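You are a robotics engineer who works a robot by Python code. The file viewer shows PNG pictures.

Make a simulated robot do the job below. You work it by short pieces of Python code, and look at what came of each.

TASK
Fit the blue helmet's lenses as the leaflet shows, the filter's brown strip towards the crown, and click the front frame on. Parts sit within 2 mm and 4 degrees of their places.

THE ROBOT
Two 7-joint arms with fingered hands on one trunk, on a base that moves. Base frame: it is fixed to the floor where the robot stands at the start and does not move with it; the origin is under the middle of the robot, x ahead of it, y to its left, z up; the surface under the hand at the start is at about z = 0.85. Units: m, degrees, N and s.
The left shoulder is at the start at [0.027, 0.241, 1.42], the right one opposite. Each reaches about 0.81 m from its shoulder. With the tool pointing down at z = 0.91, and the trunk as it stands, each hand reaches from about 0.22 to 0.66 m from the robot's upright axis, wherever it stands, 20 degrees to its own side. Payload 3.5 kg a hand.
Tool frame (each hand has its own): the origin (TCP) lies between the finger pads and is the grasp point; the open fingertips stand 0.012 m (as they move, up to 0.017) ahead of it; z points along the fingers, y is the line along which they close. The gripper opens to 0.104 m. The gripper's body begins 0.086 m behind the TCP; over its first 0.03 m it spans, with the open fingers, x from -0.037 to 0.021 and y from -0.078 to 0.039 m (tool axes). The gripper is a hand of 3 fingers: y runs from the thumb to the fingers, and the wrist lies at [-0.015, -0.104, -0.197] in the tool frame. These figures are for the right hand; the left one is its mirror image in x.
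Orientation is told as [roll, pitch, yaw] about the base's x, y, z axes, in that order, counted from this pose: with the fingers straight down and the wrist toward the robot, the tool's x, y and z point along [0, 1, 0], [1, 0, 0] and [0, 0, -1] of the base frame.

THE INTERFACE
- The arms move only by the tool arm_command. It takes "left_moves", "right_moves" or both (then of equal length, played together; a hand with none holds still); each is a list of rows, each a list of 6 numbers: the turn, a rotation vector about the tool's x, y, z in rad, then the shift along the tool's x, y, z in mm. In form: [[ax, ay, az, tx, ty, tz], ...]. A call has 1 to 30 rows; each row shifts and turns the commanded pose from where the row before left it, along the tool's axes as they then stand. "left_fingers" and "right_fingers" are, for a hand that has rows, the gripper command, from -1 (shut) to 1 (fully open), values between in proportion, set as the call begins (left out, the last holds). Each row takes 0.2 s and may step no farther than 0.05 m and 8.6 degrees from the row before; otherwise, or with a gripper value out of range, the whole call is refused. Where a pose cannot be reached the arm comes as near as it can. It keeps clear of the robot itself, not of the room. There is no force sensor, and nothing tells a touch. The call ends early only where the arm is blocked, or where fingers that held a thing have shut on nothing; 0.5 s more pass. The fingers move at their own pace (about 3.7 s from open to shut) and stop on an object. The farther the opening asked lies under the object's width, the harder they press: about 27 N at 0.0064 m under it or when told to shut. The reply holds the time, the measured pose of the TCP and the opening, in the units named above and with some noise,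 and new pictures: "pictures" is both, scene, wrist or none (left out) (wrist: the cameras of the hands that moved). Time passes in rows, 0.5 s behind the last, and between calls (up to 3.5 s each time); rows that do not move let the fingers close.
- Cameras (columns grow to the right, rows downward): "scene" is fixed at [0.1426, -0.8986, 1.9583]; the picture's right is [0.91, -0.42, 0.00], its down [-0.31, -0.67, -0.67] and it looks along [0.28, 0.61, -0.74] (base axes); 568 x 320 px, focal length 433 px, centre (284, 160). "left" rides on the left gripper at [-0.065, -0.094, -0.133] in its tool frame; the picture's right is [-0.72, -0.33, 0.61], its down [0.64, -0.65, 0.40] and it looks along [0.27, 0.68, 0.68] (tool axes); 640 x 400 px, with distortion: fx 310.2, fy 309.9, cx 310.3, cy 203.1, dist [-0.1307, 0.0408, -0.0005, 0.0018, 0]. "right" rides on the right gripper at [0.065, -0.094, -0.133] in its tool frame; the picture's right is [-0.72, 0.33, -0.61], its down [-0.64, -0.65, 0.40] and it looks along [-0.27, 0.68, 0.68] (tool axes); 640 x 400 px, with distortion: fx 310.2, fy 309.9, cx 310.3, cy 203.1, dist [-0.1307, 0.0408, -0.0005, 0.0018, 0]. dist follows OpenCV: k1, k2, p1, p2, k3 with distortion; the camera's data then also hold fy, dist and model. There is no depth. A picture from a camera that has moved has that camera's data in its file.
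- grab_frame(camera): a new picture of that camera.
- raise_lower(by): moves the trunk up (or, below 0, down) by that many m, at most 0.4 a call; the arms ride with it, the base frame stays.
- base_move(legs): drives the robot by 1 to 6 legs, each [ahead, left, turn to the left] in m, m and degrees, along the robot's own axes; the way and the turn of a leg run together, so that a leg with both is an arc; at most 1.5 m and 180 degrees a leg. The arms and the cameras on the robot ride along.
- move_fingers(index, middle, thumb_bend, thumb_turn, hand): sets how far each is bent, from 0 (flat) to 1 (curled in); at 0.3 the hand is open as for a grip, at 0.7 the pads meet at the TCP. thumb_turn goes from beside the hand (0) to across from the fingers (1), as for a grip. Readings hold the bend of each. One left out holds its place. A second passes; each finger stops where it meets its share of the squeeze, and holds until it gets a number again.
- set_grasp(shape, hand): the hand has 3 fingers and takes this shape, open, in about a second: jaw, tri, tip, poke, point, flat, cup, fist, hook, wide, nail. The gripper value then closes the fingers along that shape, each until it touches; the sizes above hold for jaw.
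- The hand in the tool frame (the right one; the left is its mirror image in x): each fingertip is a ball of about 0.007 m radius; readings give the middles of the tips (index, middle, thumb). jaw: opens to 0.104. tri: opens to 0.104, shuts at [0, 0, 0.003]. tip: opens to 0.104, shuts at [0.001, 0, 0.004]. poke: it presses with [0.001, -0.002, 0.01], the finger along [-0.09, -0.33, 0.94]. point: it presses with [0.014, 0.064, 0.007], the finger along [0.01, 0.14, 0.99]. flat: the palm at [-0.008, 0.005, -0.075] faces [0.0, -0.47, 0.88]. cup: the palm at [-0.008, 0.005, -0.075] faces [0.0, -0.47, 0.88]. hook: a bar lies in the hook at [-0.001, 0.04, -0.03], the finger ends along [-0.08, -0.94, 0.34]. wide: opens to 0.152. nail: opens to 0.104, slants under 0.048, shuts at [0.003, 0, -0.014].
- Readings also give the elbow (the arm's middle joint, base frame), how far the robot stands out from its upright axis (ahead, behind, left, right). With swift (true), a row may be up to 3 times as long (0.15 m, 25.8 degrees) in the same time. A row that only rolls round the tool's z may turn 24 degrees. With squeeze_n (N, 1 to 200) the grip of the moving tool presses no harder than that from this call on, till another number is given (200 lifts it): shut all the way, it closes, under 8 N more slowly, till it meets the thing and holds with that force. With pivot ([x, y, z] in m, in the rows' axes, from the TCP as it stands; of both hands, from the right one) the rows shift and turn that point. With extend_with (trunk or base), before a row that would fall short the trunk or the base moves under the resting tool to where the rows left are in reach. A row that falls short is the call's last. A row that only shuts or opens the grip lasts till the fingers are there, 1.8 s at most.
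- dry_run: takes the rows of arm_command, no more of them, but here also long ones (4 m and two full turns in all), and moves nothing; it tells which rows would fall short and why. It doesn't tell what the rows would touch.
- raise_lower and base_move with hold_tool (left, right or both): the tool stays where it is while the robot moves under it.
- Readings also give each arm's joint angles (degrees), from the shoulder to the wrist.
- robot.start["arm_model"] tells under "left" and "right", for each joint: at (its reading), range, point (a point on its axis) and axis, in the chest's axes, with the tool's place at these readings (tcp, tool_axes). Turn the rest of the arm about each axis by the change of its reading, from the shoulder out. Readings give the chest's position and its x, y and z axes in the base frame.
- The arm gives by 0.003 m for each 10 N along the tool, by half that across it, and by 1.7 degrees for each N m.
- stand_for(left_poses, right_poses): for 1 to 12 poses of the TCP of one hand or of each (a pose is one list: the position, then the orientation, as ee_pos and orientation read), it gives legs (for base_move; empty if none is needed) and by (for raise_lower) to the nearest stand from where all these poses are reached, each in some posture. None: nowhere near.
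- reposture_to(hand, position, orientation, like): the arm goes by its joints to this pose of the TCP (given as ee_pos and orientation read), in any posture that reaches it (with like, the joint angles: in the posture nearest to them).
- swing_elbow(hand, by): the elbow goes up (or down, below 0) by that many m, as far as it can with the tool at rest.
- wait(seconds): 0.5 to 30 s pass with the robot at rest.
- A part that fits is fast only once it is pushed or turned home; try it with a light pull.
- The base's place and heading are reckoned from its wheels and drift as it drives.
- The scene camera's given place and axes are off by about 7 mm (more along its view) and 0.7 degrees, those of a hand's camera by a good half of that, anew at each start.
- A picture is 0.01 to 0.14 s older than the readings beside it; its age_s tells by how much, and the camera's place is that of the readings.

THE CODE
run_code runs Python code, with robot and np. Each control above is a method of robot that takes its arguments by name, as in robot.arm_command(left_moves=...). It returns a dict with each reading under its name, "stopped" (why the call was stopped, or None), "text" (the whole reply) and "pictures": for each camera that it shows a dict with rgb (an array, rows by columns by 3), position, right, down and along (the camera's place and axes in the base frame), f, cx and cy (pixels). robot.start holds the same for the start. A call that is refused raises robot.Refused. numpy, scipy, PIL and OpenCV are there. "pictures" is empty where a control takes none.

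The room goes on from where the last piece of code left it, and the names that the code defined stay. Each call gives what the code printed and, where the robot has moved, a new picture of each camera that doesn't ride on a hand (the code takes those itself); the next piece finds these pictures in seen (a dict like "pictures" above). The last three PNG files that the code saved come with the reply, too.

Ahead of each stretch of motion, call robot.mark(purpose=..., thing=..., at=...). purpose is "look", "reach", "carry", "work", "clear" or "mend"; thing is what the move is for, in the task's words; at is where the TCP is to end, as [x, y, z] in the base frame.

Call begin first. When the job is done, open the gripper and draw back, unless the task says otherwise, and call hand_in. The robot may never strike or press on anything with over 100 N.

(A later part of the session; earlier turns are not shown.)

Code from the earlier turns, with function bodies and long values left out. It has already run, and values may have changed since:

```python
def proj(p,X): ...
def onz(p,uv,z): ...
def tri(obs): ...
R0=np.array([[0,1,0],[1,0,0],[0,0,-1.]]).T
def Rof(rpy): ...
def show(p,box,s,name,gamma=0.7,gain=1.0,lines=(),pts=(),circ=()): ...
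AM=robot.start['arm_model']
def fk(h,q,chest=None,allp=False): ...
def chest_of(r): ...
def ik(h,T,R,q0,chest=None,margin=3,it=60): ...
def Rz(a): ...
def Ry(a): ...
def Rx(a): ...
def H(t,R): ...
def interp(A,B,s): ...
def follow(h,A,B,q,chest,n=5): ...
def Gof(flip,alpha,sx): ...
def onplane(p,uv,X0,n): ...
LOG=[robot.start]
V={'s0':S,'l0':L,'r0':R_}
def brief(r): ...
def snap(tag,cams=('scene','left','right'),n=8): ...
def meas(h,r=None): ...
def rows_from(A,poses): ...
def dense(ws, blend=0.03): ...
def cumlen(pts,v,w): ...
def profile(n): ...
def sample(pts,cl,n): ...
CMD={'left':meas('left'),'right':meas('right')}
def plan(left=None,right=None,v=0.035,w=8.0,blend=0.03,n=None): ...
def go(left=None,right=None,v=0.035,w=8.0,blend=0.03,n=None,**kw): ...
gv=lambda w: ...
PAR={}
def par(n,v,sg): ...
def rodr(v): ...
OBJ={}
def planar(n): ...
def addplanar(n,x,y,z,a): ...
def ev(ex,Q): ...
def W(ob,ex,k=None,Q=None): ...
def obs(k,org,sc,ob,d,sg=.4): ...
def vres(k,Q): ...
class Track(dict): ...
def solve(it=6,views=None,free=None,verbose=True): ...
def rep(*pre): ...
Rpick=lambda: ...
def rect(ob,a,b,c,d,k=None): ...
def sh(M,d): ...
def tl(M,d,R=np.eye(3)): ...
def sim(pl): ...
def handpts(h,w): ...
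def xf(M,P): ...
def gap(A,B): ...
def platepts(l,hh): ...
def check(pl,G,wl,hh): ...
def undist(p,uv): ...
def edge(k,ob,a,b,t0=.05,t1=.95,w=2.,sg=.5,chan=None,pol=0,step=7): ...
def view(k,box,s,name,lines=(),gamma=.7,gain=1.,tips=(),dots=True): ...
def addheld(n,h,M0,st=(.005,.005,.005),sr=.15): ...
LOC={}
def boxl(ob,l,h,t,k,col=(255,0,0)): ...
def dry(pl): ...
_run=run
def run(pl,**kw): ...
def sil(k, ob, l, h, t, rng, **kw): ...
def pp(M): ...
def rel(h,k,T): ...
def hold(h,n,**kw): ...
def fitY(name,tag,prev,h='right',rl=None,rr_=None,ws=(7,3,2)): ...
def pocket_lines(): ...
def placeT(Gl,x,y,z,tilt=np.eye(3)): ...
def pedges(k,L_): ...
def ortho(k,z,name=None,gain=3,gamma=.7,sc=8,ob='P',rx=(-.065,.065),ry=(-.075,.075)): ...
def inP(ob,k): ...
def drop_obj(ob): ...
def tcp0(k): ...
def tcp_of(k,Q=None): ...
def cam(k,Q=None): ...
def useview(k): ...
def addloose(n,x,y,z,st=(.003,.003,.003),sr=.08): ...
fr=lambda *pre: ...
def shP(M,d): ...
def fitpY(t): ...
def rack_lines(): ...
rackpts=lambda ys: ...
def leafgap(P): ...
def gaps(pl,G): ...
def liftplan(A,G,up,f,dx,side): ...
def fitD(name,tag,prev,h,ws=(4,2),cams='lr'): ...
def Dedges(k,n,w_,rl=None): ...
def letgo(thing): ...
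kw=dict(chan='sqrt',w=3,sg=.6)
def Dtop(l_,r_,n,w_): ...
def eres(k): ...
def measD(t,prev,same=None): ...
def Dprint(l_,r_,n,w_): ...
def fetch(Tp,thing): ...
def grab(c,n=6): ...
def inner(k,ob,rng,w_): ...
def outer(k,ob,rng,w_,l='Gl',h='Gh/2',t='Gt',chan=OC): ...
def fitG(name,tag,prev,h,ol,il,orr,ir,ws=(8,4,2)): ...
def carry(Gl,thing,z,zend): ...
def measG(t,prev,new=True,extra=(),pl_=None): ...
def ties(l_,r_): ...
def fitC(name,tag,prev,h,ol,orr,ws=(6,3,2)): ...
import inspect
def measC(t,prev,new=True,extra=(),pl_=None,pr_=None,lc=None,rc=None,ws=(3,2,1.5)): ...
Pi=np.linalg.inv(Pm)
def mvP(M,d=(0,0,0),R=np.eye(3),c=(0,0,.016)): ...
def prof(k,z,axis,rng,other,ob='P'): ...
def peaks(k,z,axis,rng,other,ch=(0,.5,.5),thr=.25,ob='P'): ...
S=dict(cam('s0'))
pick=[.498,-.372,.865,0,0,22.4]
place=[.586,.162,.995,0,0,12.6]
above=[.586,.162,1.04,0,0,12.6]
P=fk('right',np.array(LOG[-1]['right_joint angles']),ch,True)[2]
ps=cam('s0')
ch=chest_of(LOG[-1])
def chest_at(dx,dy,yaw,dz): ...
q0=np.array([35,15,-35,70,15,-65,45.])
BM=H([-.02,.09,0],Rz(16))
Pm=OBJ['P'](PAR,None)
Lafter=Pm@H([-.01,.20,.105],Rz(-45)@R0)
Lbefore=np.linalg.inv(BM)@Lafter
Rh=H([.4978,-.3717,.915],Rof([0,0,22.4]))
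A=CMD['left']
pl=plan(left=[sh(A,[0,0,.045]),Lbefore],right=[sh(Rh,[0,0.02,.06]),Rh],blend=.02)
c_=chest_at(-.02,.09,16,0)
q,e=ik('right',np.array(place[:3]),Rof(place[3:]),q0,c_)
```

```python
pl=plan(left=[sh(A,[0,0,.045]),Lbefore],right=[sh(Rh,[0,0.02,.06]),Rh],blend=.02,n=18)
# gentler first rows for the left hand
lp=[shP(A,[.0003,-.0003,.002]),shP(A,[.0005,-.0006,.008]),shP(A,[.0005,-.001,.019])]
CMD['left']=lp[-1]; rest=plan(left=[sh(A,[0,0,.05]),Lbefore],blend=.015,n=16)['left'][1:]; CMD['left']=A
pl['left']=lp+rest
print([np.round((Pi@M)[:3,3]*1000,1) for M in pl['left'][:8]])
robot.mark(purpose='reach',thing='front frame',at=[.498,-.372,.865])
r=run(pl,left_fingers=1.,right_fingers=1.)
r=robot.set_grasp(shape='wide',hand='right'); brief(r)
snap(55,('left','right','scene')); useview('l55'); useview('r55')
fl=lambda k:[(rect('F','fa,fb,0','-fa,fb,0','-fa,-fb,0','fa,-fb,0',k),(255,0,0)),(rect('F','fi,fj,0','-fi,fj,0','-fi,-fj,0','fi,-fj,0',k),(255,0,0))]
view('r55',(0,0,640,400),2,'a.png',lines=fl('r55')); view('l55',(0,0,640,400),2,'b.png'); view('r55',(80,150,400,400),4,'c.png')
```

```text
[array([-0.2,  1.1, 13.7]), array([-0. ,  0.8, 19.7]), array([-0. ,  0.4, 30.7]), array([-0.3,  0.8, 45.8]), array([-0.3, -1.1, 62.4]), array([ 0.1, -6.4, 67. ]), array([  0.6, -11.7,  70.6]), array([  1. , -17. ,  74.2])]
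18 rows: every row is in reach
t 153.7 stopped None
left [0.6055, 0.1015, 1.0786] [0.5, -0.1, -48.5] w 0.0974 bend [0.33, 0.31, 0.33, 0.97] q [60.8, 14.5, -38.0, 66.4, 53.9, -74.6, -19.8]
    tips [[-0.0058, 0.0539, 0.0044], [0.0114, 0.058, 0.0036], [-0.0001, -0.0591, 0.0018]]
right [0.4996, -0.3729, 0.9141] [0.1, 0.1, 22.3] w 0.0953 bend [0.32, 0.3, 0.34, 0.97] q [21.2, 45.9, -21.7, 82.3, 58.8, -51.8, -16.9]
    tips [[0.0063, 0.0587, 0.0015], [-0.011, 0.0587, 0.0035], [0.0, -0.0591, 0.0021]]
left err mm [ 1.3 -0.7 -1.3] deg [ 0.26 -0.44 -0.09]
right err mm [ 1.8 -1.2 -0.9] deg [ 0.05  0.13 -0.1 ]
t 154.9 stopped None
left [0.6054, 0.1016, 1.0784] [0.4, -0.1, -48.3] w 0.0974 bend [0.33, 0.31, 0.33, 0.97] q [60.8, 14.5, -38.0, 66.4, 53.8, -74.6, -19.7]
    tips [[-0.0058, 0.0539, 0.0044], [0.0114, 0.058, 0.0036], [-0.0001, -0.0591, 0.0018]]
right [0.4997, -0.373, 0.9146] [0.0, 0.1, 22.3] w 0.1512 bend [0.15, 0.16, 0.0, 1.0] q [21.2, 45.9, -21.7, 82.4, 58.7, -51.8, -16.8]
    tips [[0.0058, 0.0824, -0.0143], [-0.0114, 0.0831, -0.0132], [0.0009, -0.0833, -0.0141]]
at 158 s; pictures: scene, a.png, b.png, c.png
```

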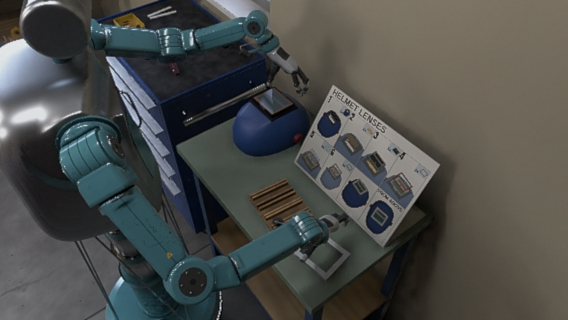

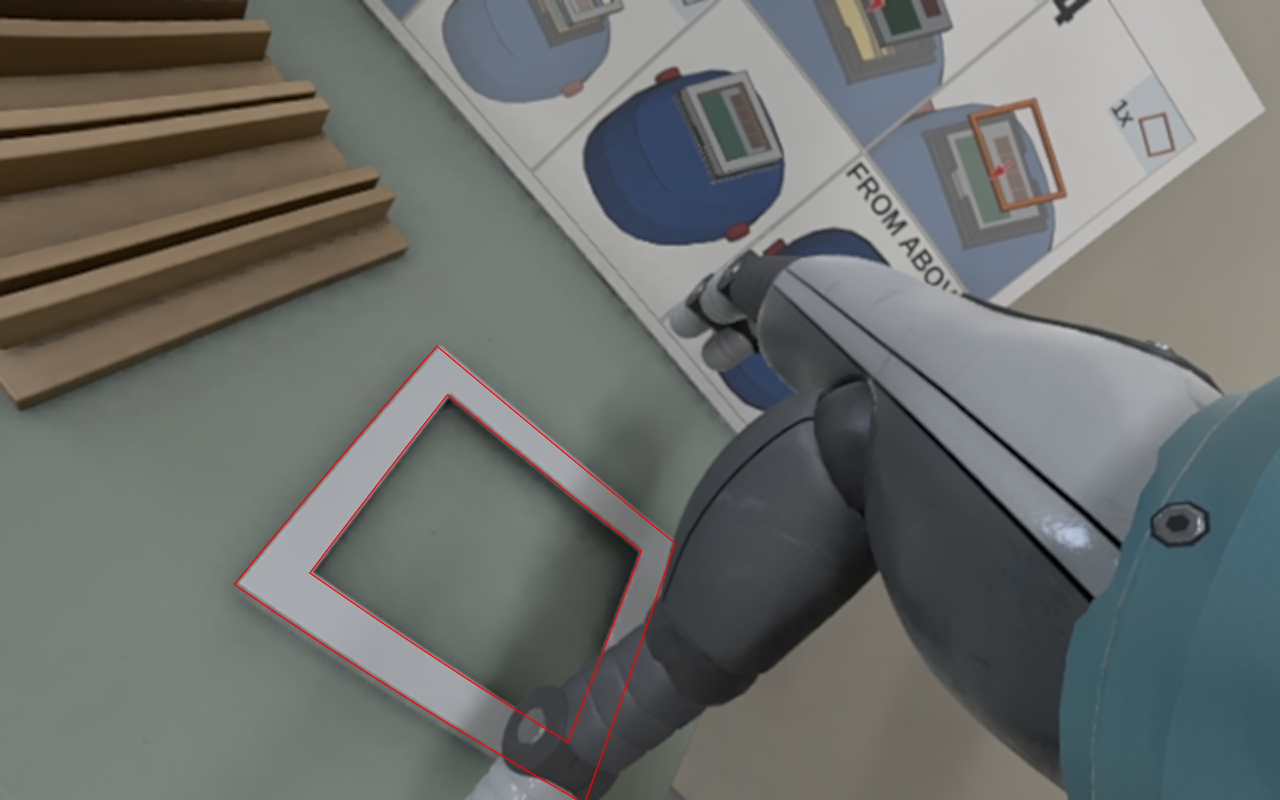

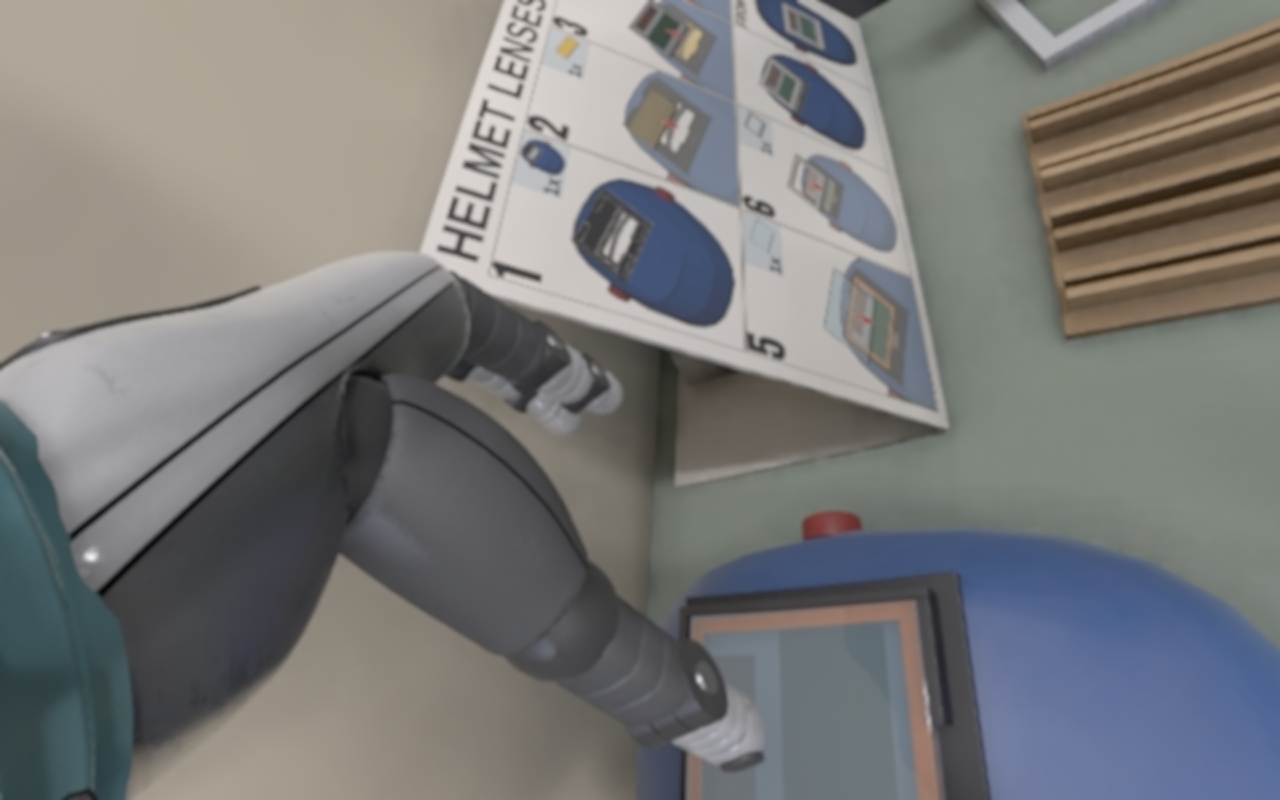

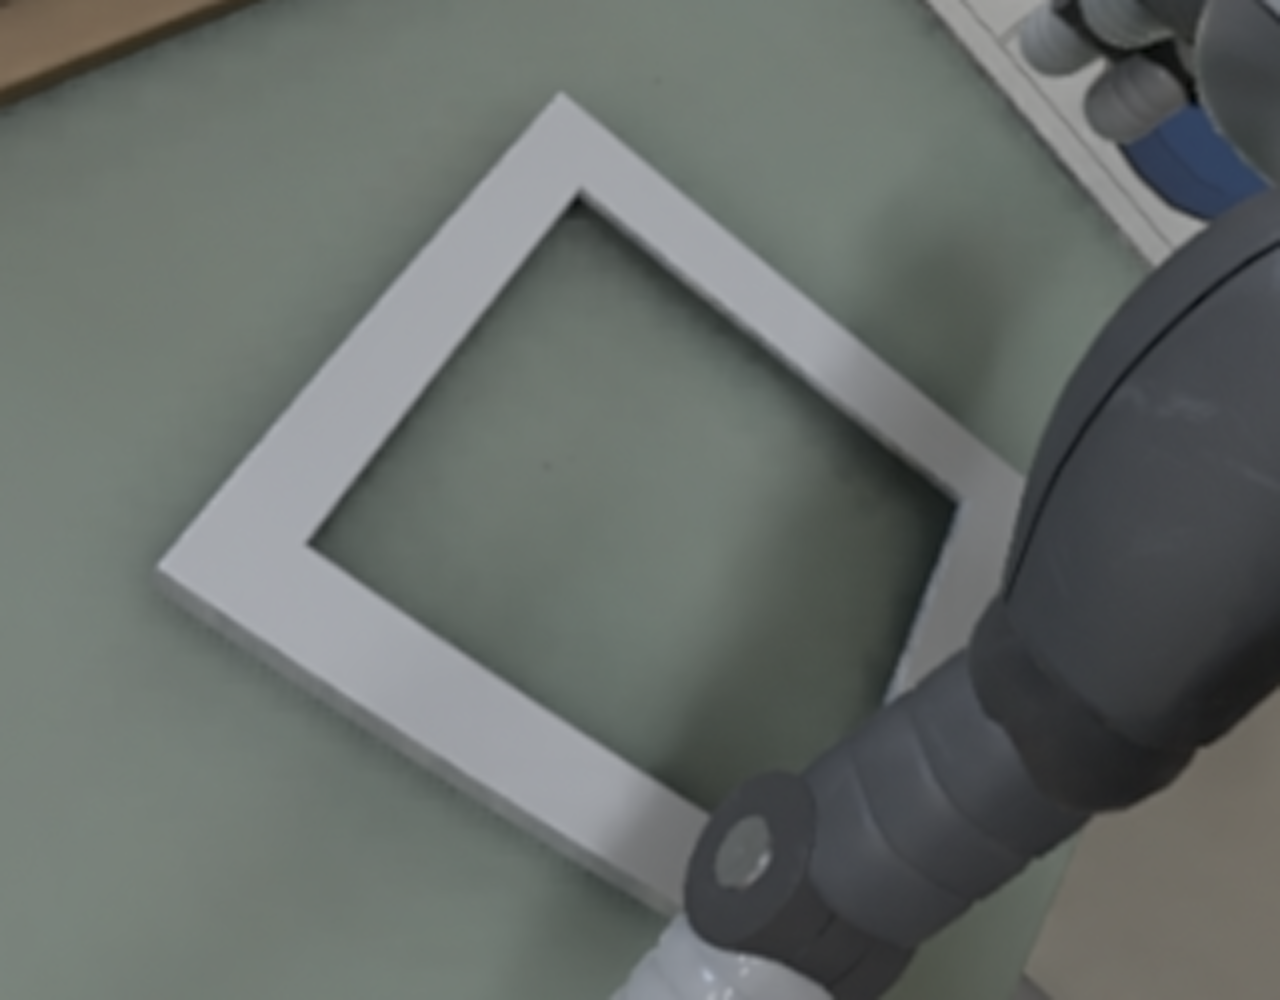

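```python
par('fh',.010,.003); par('ft',.003,.002)
FR=[('fa,fb,0','-fa,fb,0',.05,.95),('fa,fb,0','fa,-fb,0',.05,.8),('-fa,fb,0','-fa,-fb,0',.05,.6),('fi,fj,0','-fi,fj,0',.05,.95),('-fi,fj,0','-fi,-fj,0',.05,.6),('-fa,fb,-fh','-fa,-fb,-fh',.2,.65)]
FLf=[('fa,fb,0','-fa,fb,0',.05,.6),('fa,fb,-fh','-fa,fb,-fh',.05,.6),('fa,fb,0','fa,-fb,0',.05,.5),('fi,fj,0','-fi,fj,0',.05,.5),('fi,fj,0','fi,-fj,0',.05,.3)]
for w_ in (3,2,1.2):
    for a,b,t0,t1 in FR: edge('r55','F',a,b,t0,t1,w=min(w_,1.5) if 'fh' in a else w_)
    kw['w']=w_
    pedges('l55',[('-ba,-bb,0','ba,-bb,0',.05,.9),('-ba,-bb,0','-ba,bb,0',.05,.6)])
    solve(5,views=['r55','r0','r1','s0','l55'],free=fr('v_r55','v_l55','F','f'))
rep('F','f'); eres('r55')
view('r55',(80,150,400,400),4,'a.png'); view('l55',(470,0,610,60),9,'b.png',lines=fl('l55')); view('l55',(470,0,610,60),9,'c.png')
print(pp(OBJ['F'](PAR,None)),pp(np.linalg.inv(OBJ['F'](PAR,None))@tcp_of('r55')@H([0,0,0],R0.T)))
print(V['r55']['rd']['right_fingertips'],V['r55']['rd']['right_grip_width']); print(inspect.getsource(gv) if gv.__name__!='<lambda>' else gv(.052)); print([k for k in PAR if not k.startswith(('v_','g','p','h')) and '_' not in k])
```

```text
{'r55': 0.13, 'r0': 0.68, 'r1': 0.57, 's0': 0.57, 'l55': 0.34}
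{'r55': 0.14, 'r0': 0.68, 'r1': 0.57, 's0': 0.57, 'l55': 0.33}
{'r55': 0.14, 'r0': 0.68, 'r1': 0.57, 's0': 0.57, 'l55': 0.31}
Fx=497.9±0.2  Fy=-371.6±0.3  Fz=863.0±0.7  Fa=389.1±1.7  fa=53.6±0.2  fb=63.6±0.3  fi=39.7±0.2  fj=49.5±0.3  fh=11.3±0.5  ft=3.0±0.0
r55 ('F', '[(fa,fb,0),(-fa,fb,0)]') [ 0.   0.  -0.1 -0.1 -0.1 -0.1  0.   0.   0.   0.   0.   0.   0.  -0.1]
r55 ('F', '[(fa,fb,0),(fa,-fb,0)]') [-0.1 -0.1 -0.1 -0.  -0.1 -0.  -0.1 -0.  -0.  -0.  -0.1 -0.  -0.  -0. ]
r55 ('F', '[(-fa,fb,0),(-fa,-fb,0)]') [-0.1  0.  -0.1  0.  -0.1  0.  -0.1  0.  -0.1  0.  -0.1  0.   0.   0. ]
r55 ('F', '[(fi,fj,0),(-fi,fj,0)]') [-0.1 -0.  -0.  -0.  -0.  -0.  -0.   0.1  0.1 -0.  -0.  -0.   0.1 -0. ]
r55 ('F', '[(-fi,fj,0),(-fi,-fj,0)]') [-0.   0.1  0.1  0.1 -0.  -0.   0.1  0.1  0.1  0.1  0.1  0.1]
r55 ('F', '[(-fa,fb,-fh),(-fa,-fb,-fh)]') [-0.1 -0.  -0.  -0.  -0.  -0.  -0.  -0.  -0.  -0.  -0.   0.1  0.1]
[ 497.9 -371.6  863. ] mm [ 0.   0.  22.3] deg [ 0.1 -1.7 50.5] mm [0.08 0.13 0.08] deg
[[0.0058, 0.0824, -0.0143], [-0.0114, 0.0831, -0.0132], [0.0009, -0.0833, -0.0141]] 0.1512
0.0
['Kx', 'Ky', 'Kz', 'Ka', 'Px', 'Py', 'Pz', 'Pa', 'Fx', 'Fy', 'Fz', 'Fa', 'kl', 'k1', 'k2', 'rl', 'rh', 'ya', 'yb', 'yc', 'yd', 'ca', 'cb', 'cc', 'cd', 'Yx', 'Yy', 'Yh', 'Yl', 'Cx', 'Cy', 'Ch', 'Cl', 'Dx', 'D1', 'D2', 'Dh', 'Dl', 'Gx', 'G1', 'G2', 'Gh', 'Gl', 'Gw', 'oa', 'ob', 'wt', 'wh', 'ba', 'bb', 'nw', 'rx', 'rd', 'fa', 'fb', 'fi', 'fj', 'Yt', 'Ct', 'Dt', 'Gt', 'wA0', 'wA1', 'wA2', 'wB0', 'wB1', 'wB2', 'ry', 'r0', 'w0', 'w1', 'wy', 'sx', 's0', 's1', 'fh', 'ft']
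at 158 s; pictures: a.png, b.png, c.png
```

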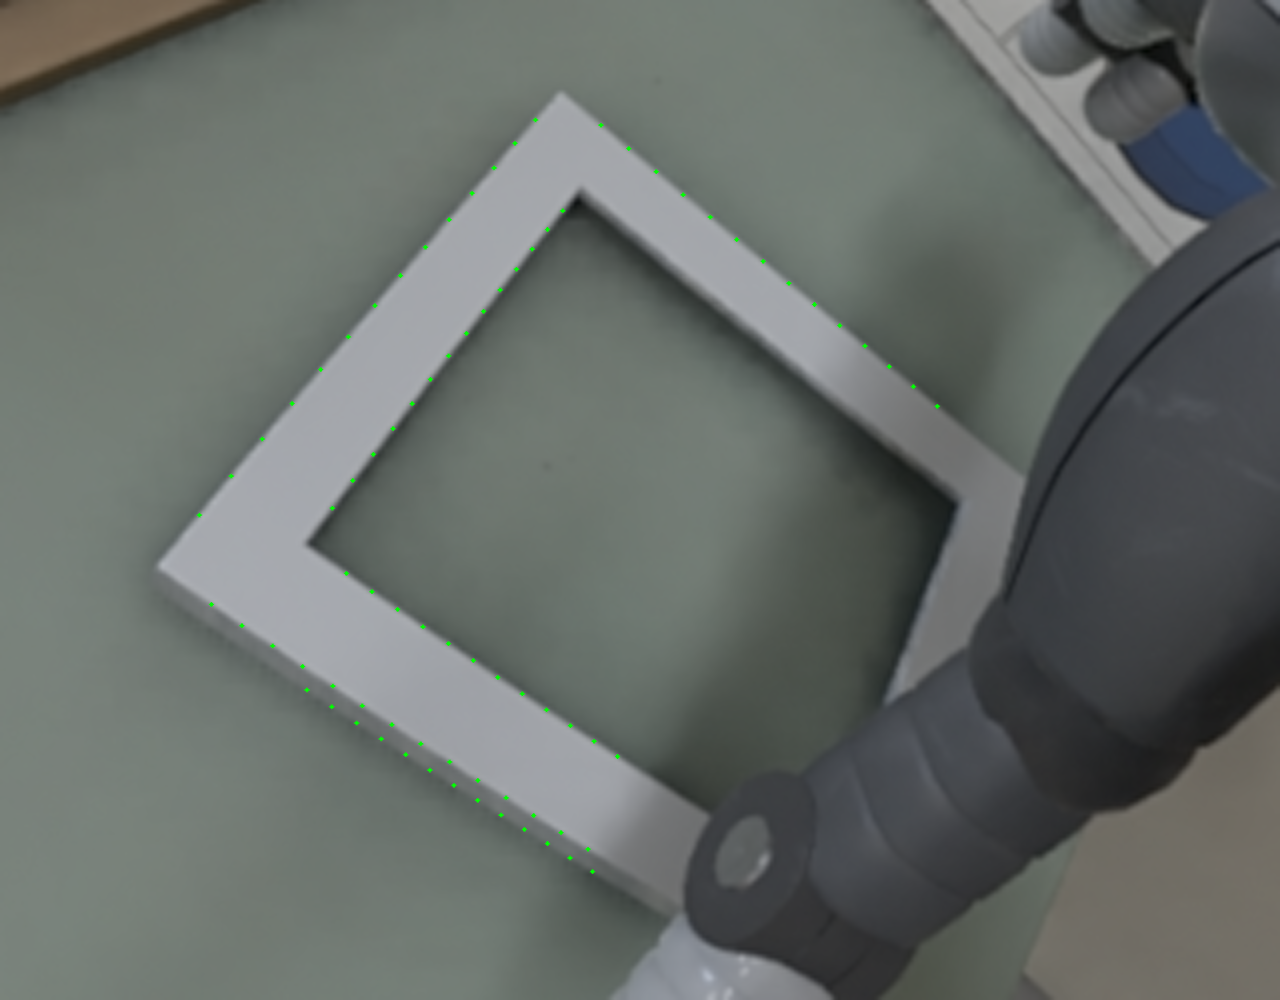

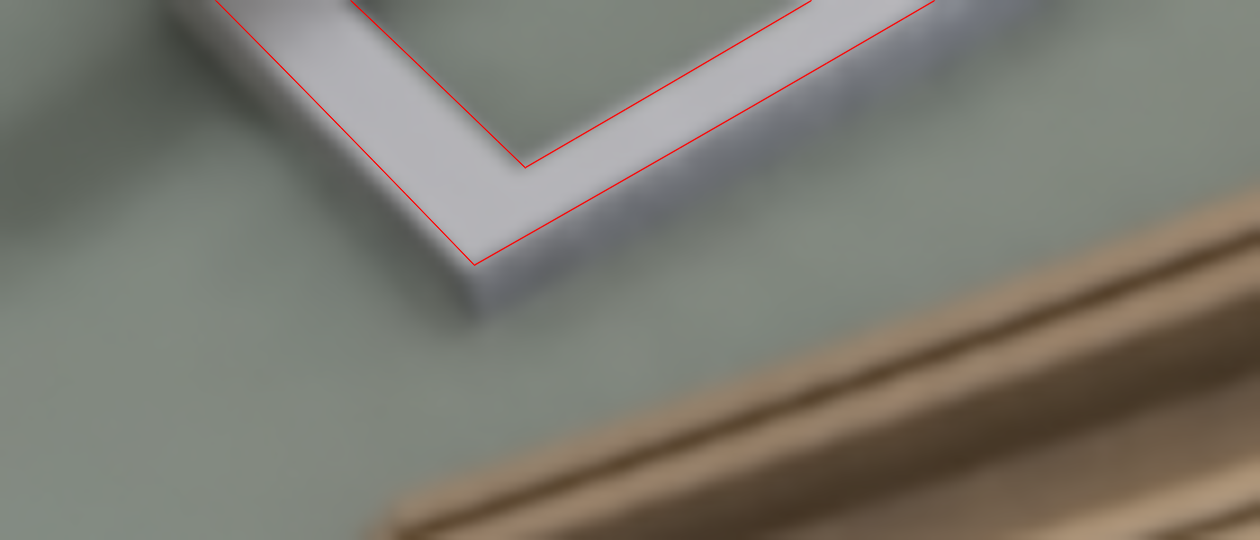

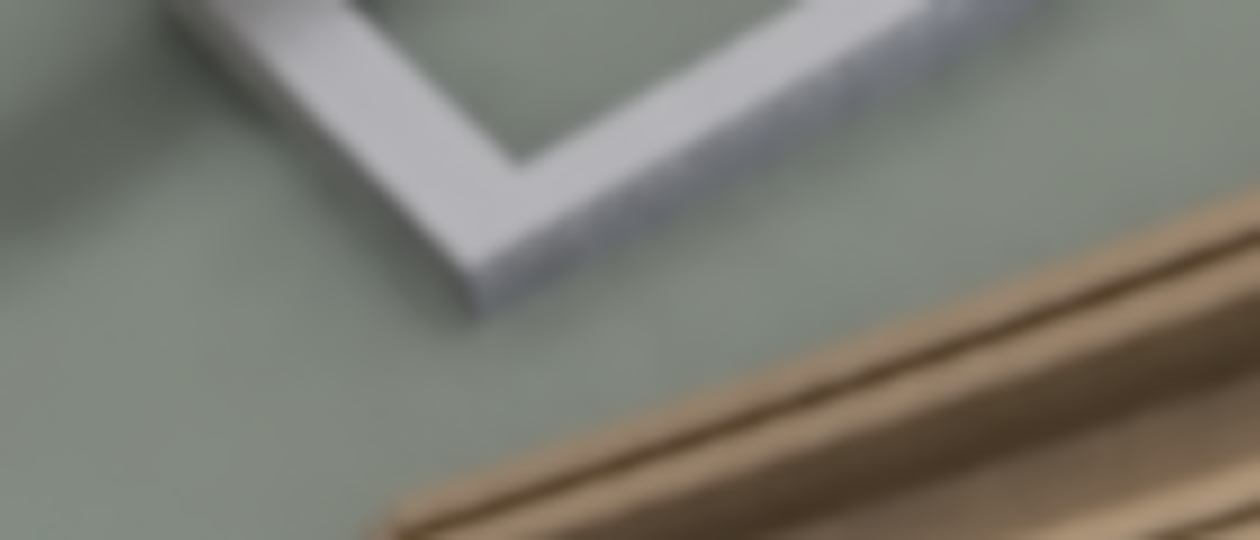

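```python
for w_ in (2,1.2):
    for a,b,t0,t1 in FLf: edge('l55','F',a,b,t0,t1,w=w_,chan=(0,-1,1) if 'fh' in a else (0,1,0))
    solve(5,views=['r55','r0','r1','s0','l55'],free=fr('v_r55','v_l55','F','f'))
rep('F','f')
gw=lambda w:2*w/.152-1
Fm=OBJ['F'](PAR,None)
Tg=Fm@H([0,.001,.003],R0)
Tc=rel('right','r55',Tg)
robot.mark(purpose='reach',thing='front frame',at=[float(x) for x in Tg[:3,3]])
r=go(right=[Tc],n=7,right_fingers=gw(.119))
snap(56,('right','left')); useview('r56')
print(V['r56']['rd']['right_fingertips'],V['r56']['rd']['right_grip_width'])
FR2=[('fa,fb,0','-fa,fb,0',.05,.95),('fa,fb,0','fa,-fb,0',.05,.38),('-fa,fb,0','-fa,-fb,0',.05,.38),('fi,fj,0','-fi,fj,0',.05,.95),('-fi,fj,0','-fi,-fj,0',.05,.38),('fi,fj,0','fi,-fj,0',.05,.7)]
for w_ in (3,2,1.2):
    for a,b,t0,t1 in FR2[:-1]: edge('r56','F',a,b,t0,t1,w=w_)
    solve(4,views=['r55','r56','r0','r1','s0','l55'],free=fr('v_r55','v_r56','v_l55','F','f'),verbose=w_==1.2)
rep('F','f'); Fi=np.linalg.inv(OBJ['F'](PAR,None))
print(pp(Fi@tcp_of('r56')@H([0,0,0],R0.T)),[np.round((Fi@tcp_of('r56')@np.r_[x,1])[:3]*1000,1) for x in V['r56']['rd']['right_fingertips']])
view('r56',(60,100,400,400),4,'a.png',tips=('right',))
```

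```text
{'r55': 0.15, 'r0': 0.68, 'r1': 0.58, 's0': 0.56, 'l55': 0.31}
{'r55': 0.15, 'r0': 0.69, 'r1': 0.58, 's0': 0.56, 'l55': 0.3}
Fx=498.1±0.2  Fy=-371.7±0.3  Fz=862.6±0.5  Fa=389.2±1.7  fa=53.7±0.2  fb=63.6±0.3  fi=39.8±0.1  fj=49.5±0.3  fh=11.3±0.3  ft=3.0±0.0
7 rows: every row is in reach
t 159.8 stopped None
left [0.6054, 0.1016, 1.0784] [0.4, -0.1, -48.3] w 0.0974 bend [0.33, 0.31, 0.33, 0.97] q [60.8, 14.5, -38.0, 66.4, 53.8, -74.6, -19.7]
    tips [[-0.0058, 0.0539, 0.0044], [0.0114, 0.058, 0.0036], [-0.0001, -0.0591, 0.0018]]
right [0.4973, -0.3718, 0.8653] [0.0, 0.2, 22.2] w 0.119 bend [0.29, 0.27, 0.11, 0.98] q [20.9, 41.7, -23.3, 74.1, 59.2, -46.0, -22.8]
    tips [[0.0069, 0.0626, -0.0014], [-0.011, 0.0649, 0.0], [0.0003, -0.0649, -0.0022]]
right err mm [ 0.3 -2.6 -1.7] deg [-0.05  0.33 -0.13]
[[0.0069, 0.0626, -0.0014], [-0.011, 0.0649, 0.0], [0.0003, -0.0649, -0.0022]] 0.119
{'r55': 0.12, 'r56': 0.16, 'r0': 0.7, 'r1': 0.58, 's0': 0.57, 'l55': 0.32}
Fx=498.1±0.2  Fy=-371.8±0.3  Fz=862.2±0.5  Fa=388.2±1.3  fa=53.7±0.1  fb=63.6±0.3  fi=39.8±0.1  fj=49.5±0.3  fh=11.4±0.3  ft=3.0±0.0
[-1.   0.3  3.2] mm [0.05 0.22 0.03] deg [array([61.6,  7.3,  4.3]), array([ 63.9, -10.6,   2.9]), array([-65.9,   0.6,   5.6])]
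at 162 s; pictures: scene, a.png
```

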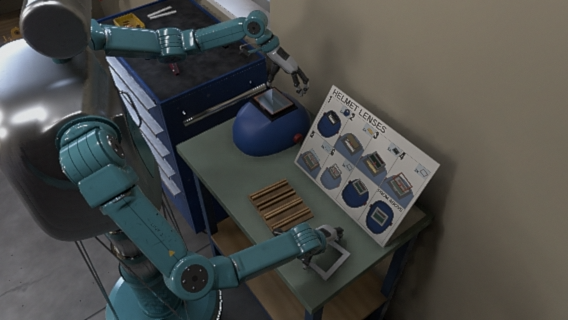

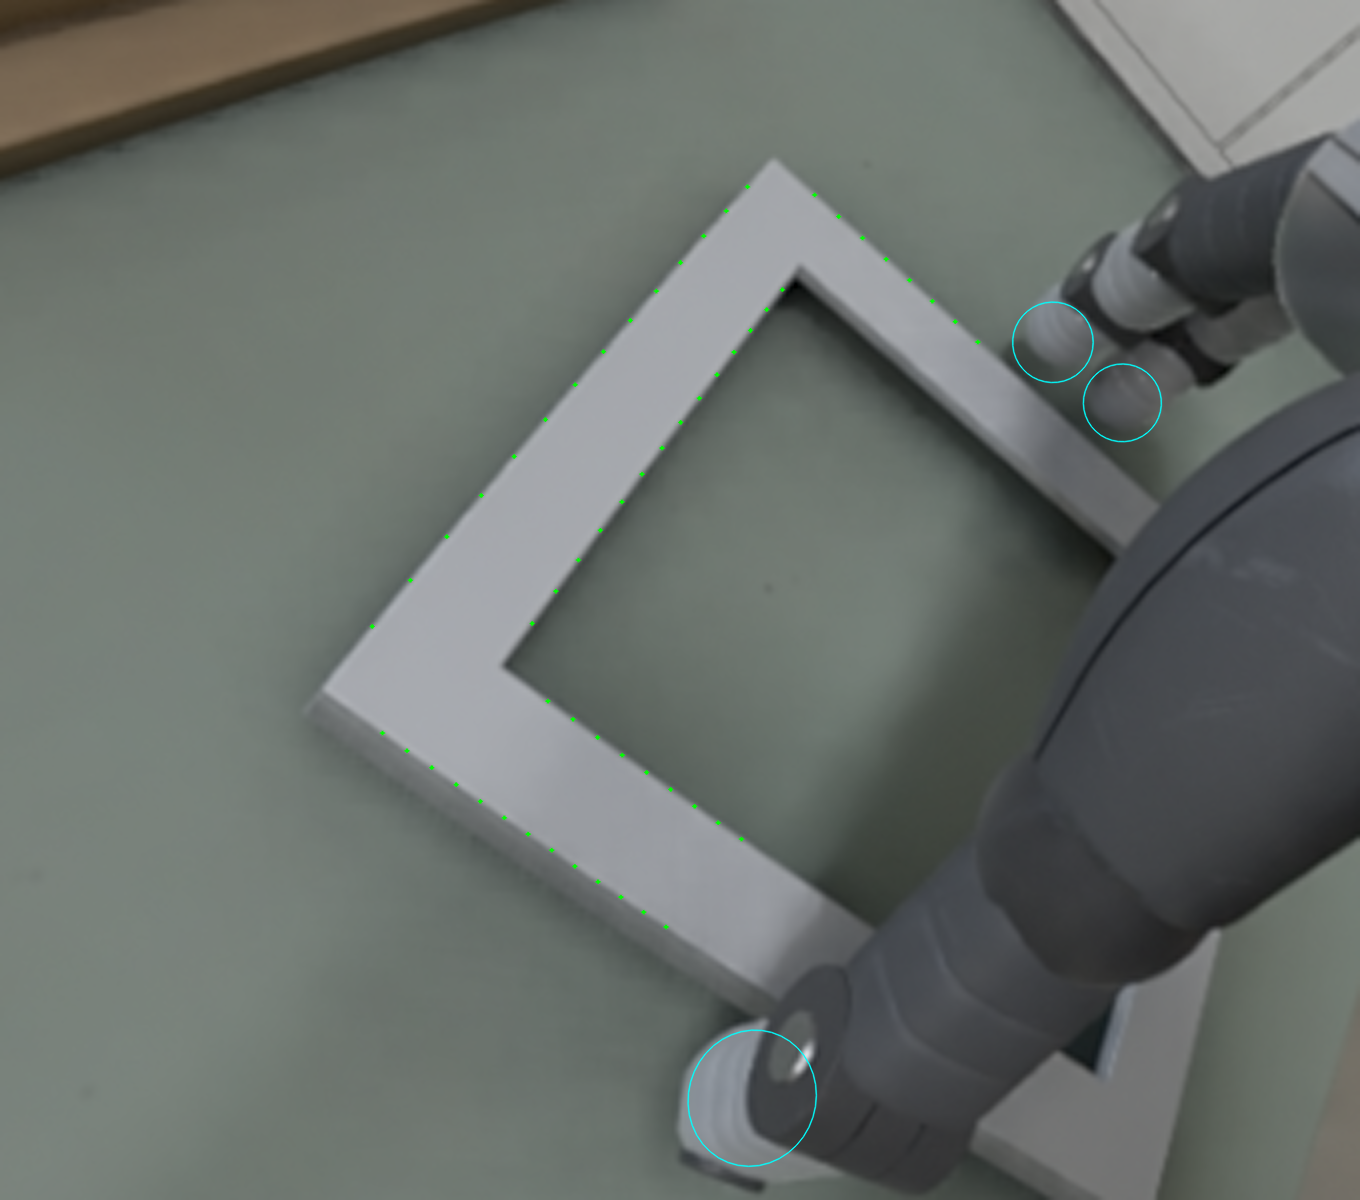

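```python
A=CMD['right']; B=tl(A,[.0005,.0013,.0056])
r=run({'right':[tl(A,[.0004,.001,.002]),tl(A,[.0005,.0013,.0045]),B]})
snap(57,('right',)); useview('r57')
for w_ in (3,2,1.2):
    for a,b,t0,t1 in FR2[:-1]: edge('r57','F',a,b,t0,t1,w=w_)
    solve(4,views=['r57'],free=fr('v_r57'),verbose=w_==1.2)
print(pp(Fi@tcp_of('r57')@H([0,0,0],R0.T)),[np.round((Fi@tcp_of('r57')@np.r_[x,1])[:3]*1000,1) for x in V['r57']['rd']['right_fingertips']])
zt=(Fi@tcp_of('r57'))[2,3]; dz=zt+.0025; print('dz',dz)
C=tl(B,[0,0,float(np.clip(dz,-.001,.002))])
r=_run({'right':[C,C,C]},right_fingers=gw(.094),squeeze_n=14)
snap(58,('right',)); useview('r58')
print(V['r58']['rd']['right_fingertips'],V['r58']['rd']['right_grip_width'])
print(pp(Fi@tcp_of('r58')@H([0,0,0],R0.T)),[np.round((Fi@tcp_of('r58')@np.r_[x,1])[:3]*1000,1) for x in V['r58']['rd']['right_fingertips']])
view('r58',(60,100,400,400),4,'a.png',tips=('right',),lines=fl('r58'))
```

```text
3 rows: every row is in reach
t 164.6 stopped None
left [0.6054, 0.1016, 1.0784] [0.4, -0.1, -48.3] w 0.0974 bend [0.33, 0.31, 0.33, 0.97] q [60.8, 14.5, -38.0, 66.4, 53.8, -74.6, -19.7]
    tips [[-0.0058, 0.0539, 0.0044], [0.0114, 0.058, 0.0036], [-0.0001, -0.0591, 0.0018]]
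right [0.4979, -0.3693, 0.8603] [0.0, 0.1, 22.3] w 0.1196 bend [0.26, 0.26, 0.04, 0.98] q [21.1, 41.0, -23.6, 72.9, 59.2, -45.4, -23.6]
    tips [[0.006, 0.0664, -0.002], [-0.0115, 0.066, 0.0005], [0.0003, -0.0668, -0.0035]]
right err mm [-0.1 -1.1 -1.1] deg [-0.02  0.24 -0.03]
{'r57': 0.15}
[ 0.3  1.5 -2.5] mm [0.04 0.17 0.11] deg [array([66.6,  7.6, -0.7]), array([66.3, -9.9, -3.2]), array([-66.5,   1.6,   1.2])]
dz 3.3927054264357766e-05
t 167.1 stopped None
left [0.6052, 0.1018, 1.0785] [0.4, -0.1, -48.3] w 0.0974 bend [0.33, 0.31, 0.33, 0.97] q [60.8, 14.5, -38.0, 66.4, 53.8, -74.6, -19.7]
    tips [[-0.0058, 0.0539, 0.0044], [0.0114, 0.058, 0.0036], [-0.0001, -0.0591, 0.0018]]
right [0.4988, -0.3691, 0.8632] [0.0, 0.1, 22.2] w 0.1026 bend [0.3, 0.31, 0.28, 0.97] q [21.3, 41.1, -23.6, 73.1, 59.1, -45.7, -23.3]
    tips [[0.006, 0.058, 0.003], [-0.0111, 0.0581, 0.0041], [-0.001, -0.0613, 0.0011]]
right err mm [ 0.8 -0.9  1.8] deg [-0.02  0.24 -0.13]
[[0.006, 0.058, 0.003], [-0.0111, 0.0581, 0.0041], [-0.001, -0.0613, 0.0011]] 0.1026
[1.5 1.5 0.2] mm [-0.    0.15 -0.03] deg [array([59.5,  7.4, -3. ]), array([59.6, -9.7, -4.1]), array([-59.8,   0.5,  -0.7])]
at 168 s; pictures: scene, a.png
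```

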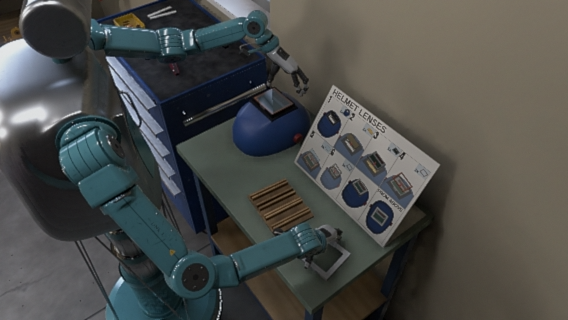

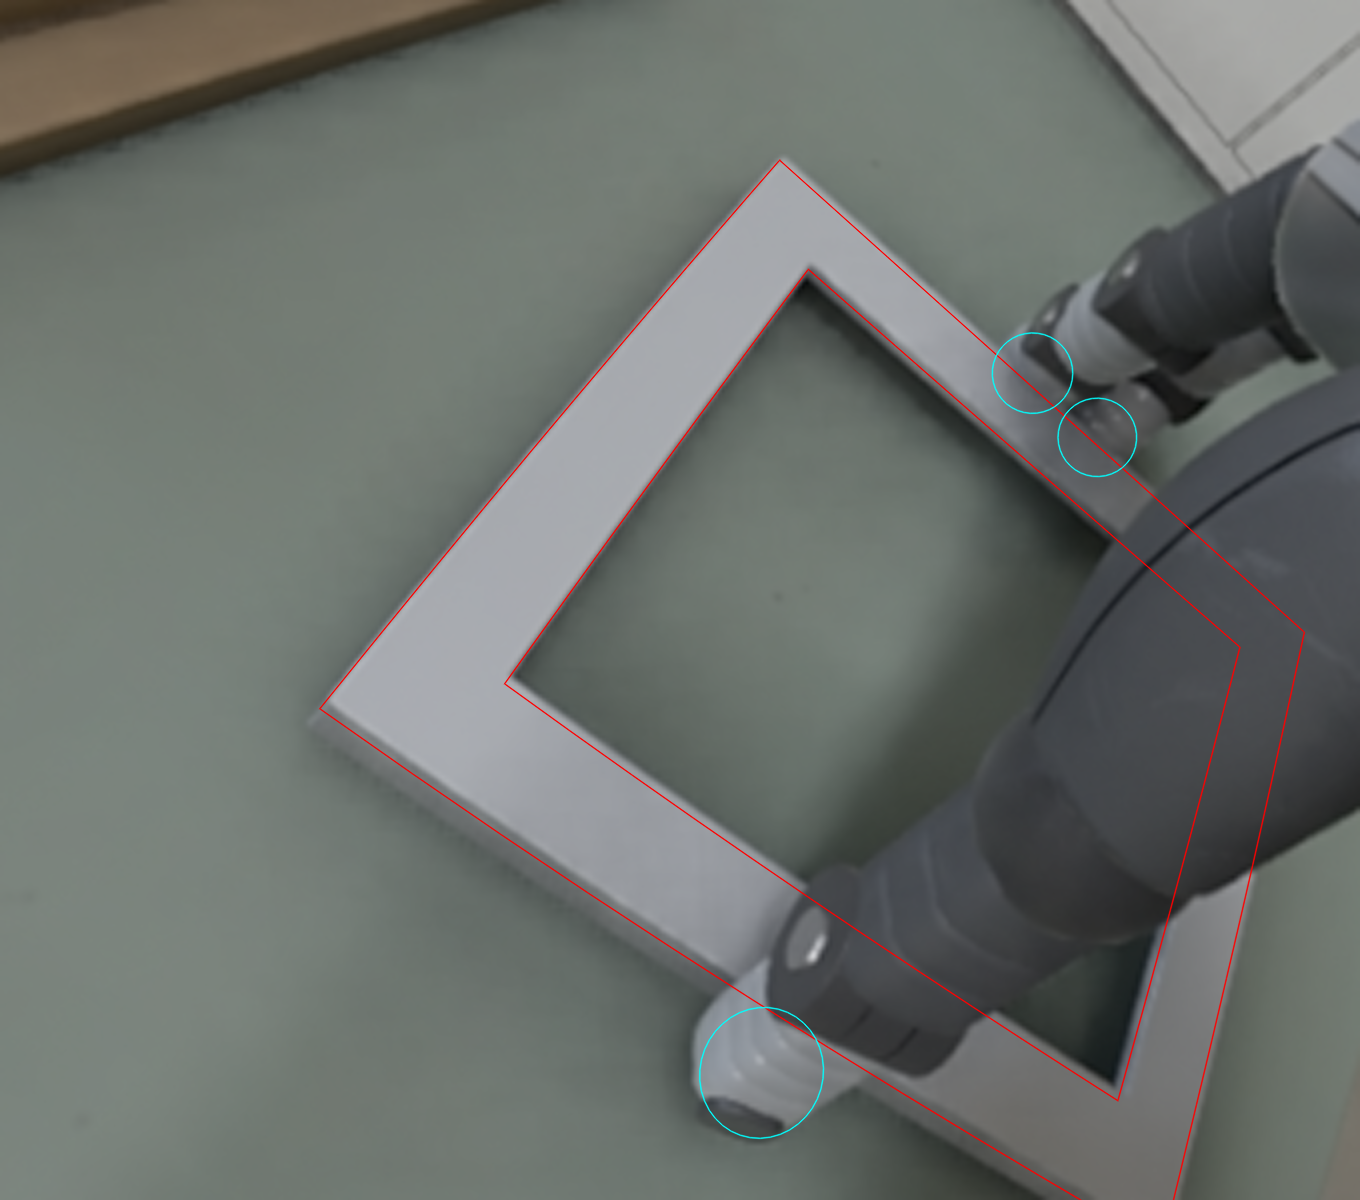

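```python
A=CMD['right']
robot.mark(purpose='carry',thing='front frame',at=[.586,.162,.993])
r=run({'right':[sh(A,[0,0,z]) for z in (.002,.006,.013,.022,.03,.034)]})
snap(59,('right','left','scene')); useview('r59')
G0=np.linalg.inv(tcp_of('r58'))@OBJ['F'](PAR,None)
FRH=[('fa,fb,0','-fa,fb,0',.05,.95),('fa,fb,0','fa,-fb,0',.05,.38),('-fa,fb,0','-fa,-fb,0',.05,.38),('fi,fj,0','-fi,fj,0',.05,.95),('-fi,fj,0','-fi,-fj,0',.05,.38),('-fi,fj,0 ','-fi,-fj,0',.8,.97)]
def fitF(t,prev,ws=(5,3,1.5)):
    n=f'hF{t}'; k=f'r{t}'; drop_obj(n); addheld(n,'right',prev,st=(.004,.004,.004),sr=.1)
    for w_ in ws:
        for a,b,t0,t1 in FRH: edge(k,n,a,b,t0,t1,w=w_)
        solve(4,views=[k],free=fr(n+'_'),verbose=w_==ws[-1])
    print(pp(LOC[n]()@H([0,0,0],R0)),[np.round((np.linalg.inv(LOC[n]())@np.r_[x,1])[:3]*1000,1) for x in V[k]['rd']['right_fingertips']]); return n
n=fitF(59,G0); print(pp(G0@H([0,0,0],R0)))
view('r59',(60,100,400,400),4,'a.png')
```

```text
6 rows: every row is in reach
t 169.7 stopped stopped in row 6 (right hand): the held thing left the tool; the commanded pose is now the measured one
left [0.6054, 0.1015, 1.0785] [0.4, -0.1, -48.3] w 0.0974 bend [0.33, 0.31, 0.33, 0.97] q [60.8, 14.5, -38.0, 66.4, 53.8, -74.6, -19.7]
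    tips [[-0.0058, 0.0539, 0.0044], [0.0114, 0.058, 0.0036], [-0.0001, -0.0591, 0.0018]]
right [0.4986, -0.3701, 0.8949] [-0.3, -0.1, 22.3] w 0.0925 bend [0.34, 0.34, 0.34, 0.98] q [20.6, 44.1, -22.4, 79.8, 57.8, -49.1, -18.4]
    tips [[0.006, 0.0546, 0.004], [-0.0111, 0.0536, 0.0044], [-0.0016, -0.0546, 0.0036]]
right err mm [ 0.6 -1.9 -0.5] deg [-0.22 -0.06 -0.03]
{'r59': 2.12}
[0.  1.5 5. ] mm [-3.24 -2.48 -0.72] deg [array([53.1,  5.3, -1.8]), array([ 51.9, -11.7,  -2.8]), array([-56. ,  -1. ,   4.5])]
[-1.5 -1.5  0.2] mm [-0.15  0.   -0.03] deg
at 173 s; pictures: scene, a.png
```

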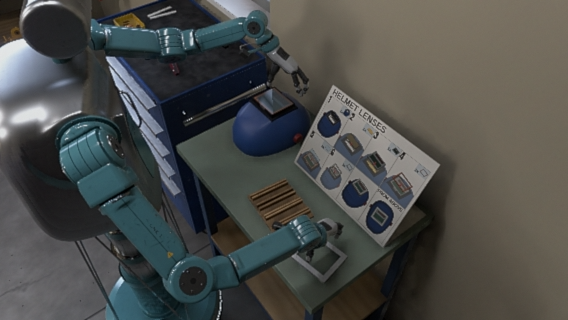

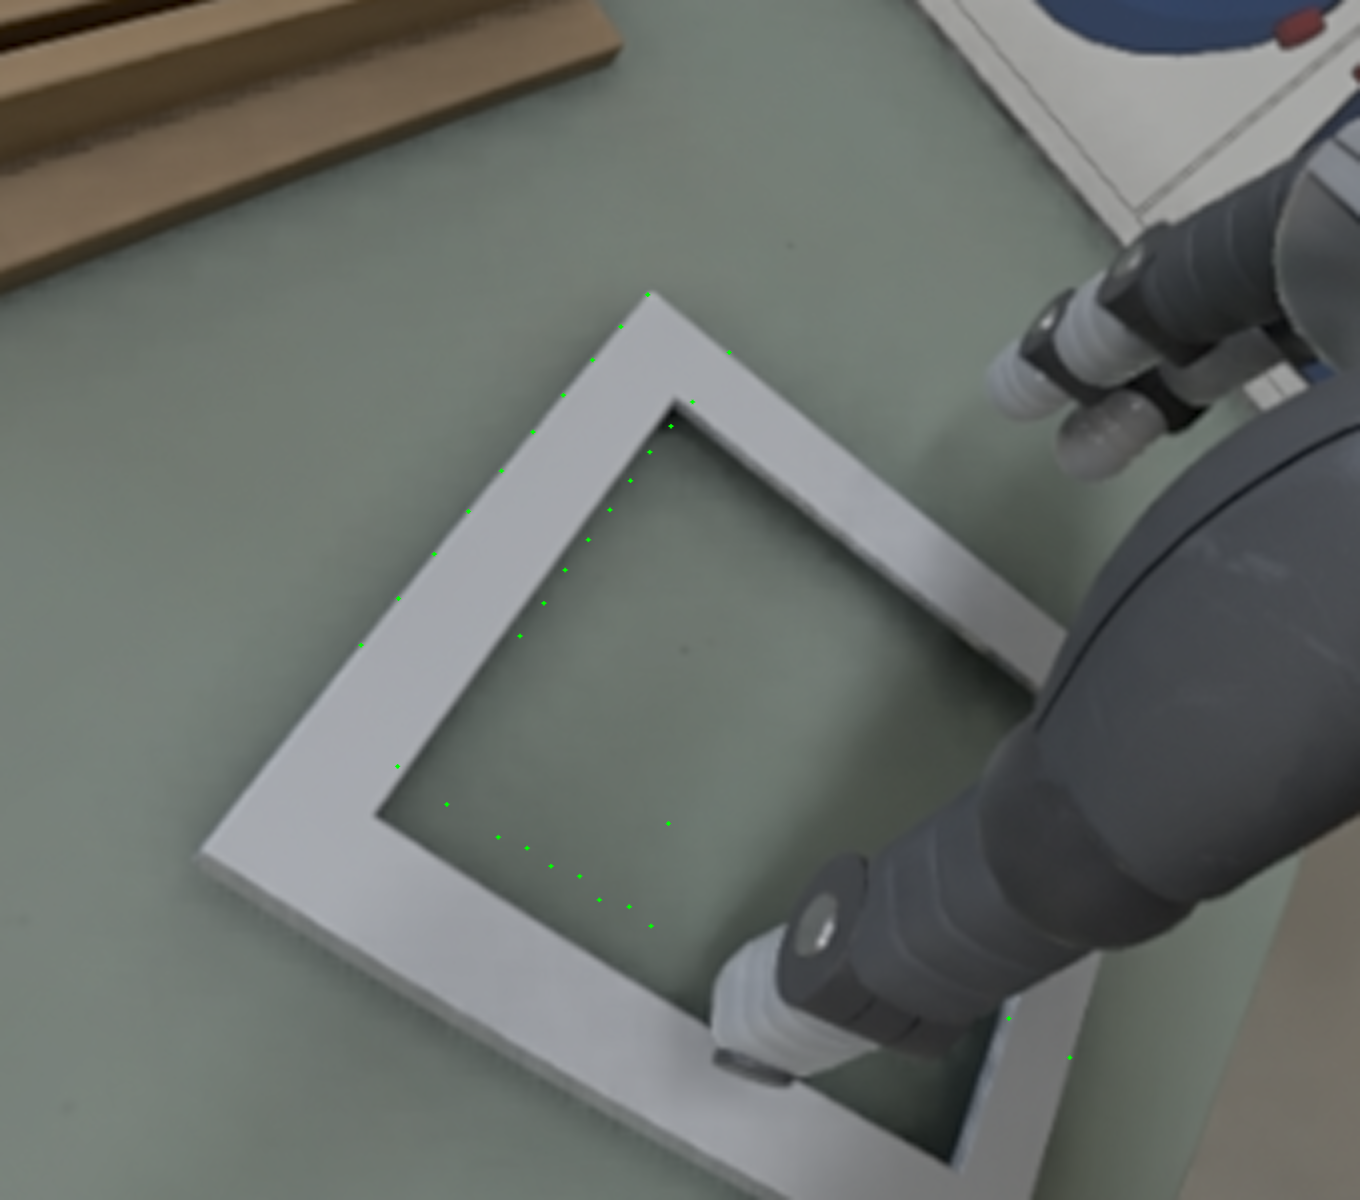

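```python
drop_obj('hF59'); CMD['right']=meas('right',V['r59']['rd'])
print(LOG[-1]['text'][:600])
for k in V:
    if k[0]=='r':
        rd=V[k]['rd']; Ml=meas('left',rd); c=(np.linalg.inv(Ml)@np.r_[V[k]['position'],1])[:3]
        if np.linalg.norm(c)<.42: print(k,c.round(3),rd['left_grip_width'])
for k in V:
    if k[0]=='l':
        rd=V[k]['rd']; Ml=meas('right',rd); c=(np.linalg.inv(Ml)@np.r_[V[k]['position'],1])[:3]
        if rd['right_grip_width']>.08: print(k,c.round(3),rd['right_grip_width'],proj(V[k],Ml[:3,3]).round())
```

```text
time: 169.7
left_ee_pos: [0.6054, 0.1015, 1.0785]
left_orientation: [0.4, -0.1, -48.3]
left_grip_width: 0.0974
left_shape: jaw
left_bend: [0.33, 0.31, 0.33, 0.97]
left_fingertips: [[-0.0058, 0.0539, 0.0044], [0.0114, 0.058, 0.0036], [-0.0001, -0.0591, 0.0018]]
left_joint angles: [60.8, 14.5, -38.0, 66.4, 53.8, -74.6, -19.7]
left_elbow: [0.2976, 0.2976, 1.2035]
right_ee_pos: [0.4986, -0.3701, 0.8949]
right_orientation: [-0.3, -0.1, 22.3]
right_grip_width: 0.0925
right_shape: wide
right_bend: [0.34, 0.34, 0.34, 0.98]
right_fingertips: [[0.006, 0.0546, 0.004], [-0.0111, 0.0536, 0.0044], [-0.0016,
r0 [-0.338  0.013 -0.098] 0.1038
r1 [-0.336  0.015 -0.098] 0.1038
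r5 [-0.286  0.142 -0.152] 0.0717
r6 [ 0.022  0.146 -0.071] 0.0717
r7 [ 0.018  0.142 -0.103] 0.0717
r8 [ 0.016  0.142 -0.102] 0.0399
r9 [ 0.016  0.142 -0.102] 0.0399
r10 [-0.001  0.151 -0.098] 0.062
r11 [-0.002  0.16  -0.092] 0.062
r12 [-0.002  0.159 -0.092] 0.0442
r13 [-0.002  0.159 -0.092] 0.0443
r14 [-0.014  0.187 -0.091] 0.0426
r15 [-0.265 -0.104 -0.217] 0.0425
r16 [-0.253 -0.105 -0.273] 0.0425
r17 [-0.252 -0.106 -0.274] 0.0561
r18 [-0.253 -0.096 -0.277] 0.0561
r19 [-0.259 -0.008 -0.18 ] 0.1015
r20 [-0.271 -0.026 -0.161] 0.1015
r21 [ 0.026  0.171 -0.061] 0.1015
r22 [-0.009  0.177 -0.098] 0.1015
r23 [-0.001  0.18  -0.094] 0.0836
r25 [-0.259 -0.093 -0.274] 0.083
r26 [-0.256 -0.087 -0.289] 0.083
r27 [-0.255 -0.088 -0.293] 0.0832
r28 [-0.258 -0.088 -0.294] 0.083
r29 [-0.257 -0.089 -0.299] 0.0963
r30 [-0.255 -0.048 -0.162] 0.0942
r31 [-0.262 -0.063 -0.143] 0.0942
r32 [ 0.025  0.178 -0.062] 0.0942
r33 [ 0.025  0.178 -0.062] 0.0942
r34 [ 0.025  0.178 -0.062] 0.0942
r35 [ 0.029  0.178 -0.091] 0.0925
r36 [ 0.029  0.179 -0.091] 0.0815
r38 [-0.248 -0.091 -0.288] 0.0814
r39 [-0.246 -0.087 -0.308] 0.0814
r40 [-0.245 -0.089 -0.315] 0.0839
r41 [-0.245 -0.089 -0.315] 0.0958
r42 [-0.331 -0.041 -0.196] 0.0961
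r43 [ 0.024  0.175 -0.062] 0.0961
r44 [ 0.024  0.175 -0.062] 0.0961
r45 [-0.005  0.18  -0.099] 0.0961
r46 [-0.005  0.182 -0.097] 0.0884
r48 [-0.277 -0.089 -0.265] 0.0895
r49 [-0.278 -0.09  -0.277] 0.0895
r50 [-0.279 -0.089 -0.277] 0.0895
r51 [-0.279 -0.089 -0.277] 0.0895
r52 [-0.273 -0.093 -0.285] 0.0886
r53 [-0.267 -0.088 -0.294] 0.0886
r54 [-0.269 -0.09  -0.294] 0.0975
l0 [ 0.335 -0.202 -0.166] 0.1036 [1212. -697.]
l1 [ 0.336 -0.201 -0.165] 0.1036 [1221. -706.]
l55 [ 0.466  0.185 -0.297] 0.1512 [535. -55.]
l56 [ 0.464  0.185 -0.347] 0.119 [540. -21.]
l59 [ 0.461  0.186 -0.319] 0.0925 [537. -39.]
at 173 s; pictures: none, as the robot has not moved
```

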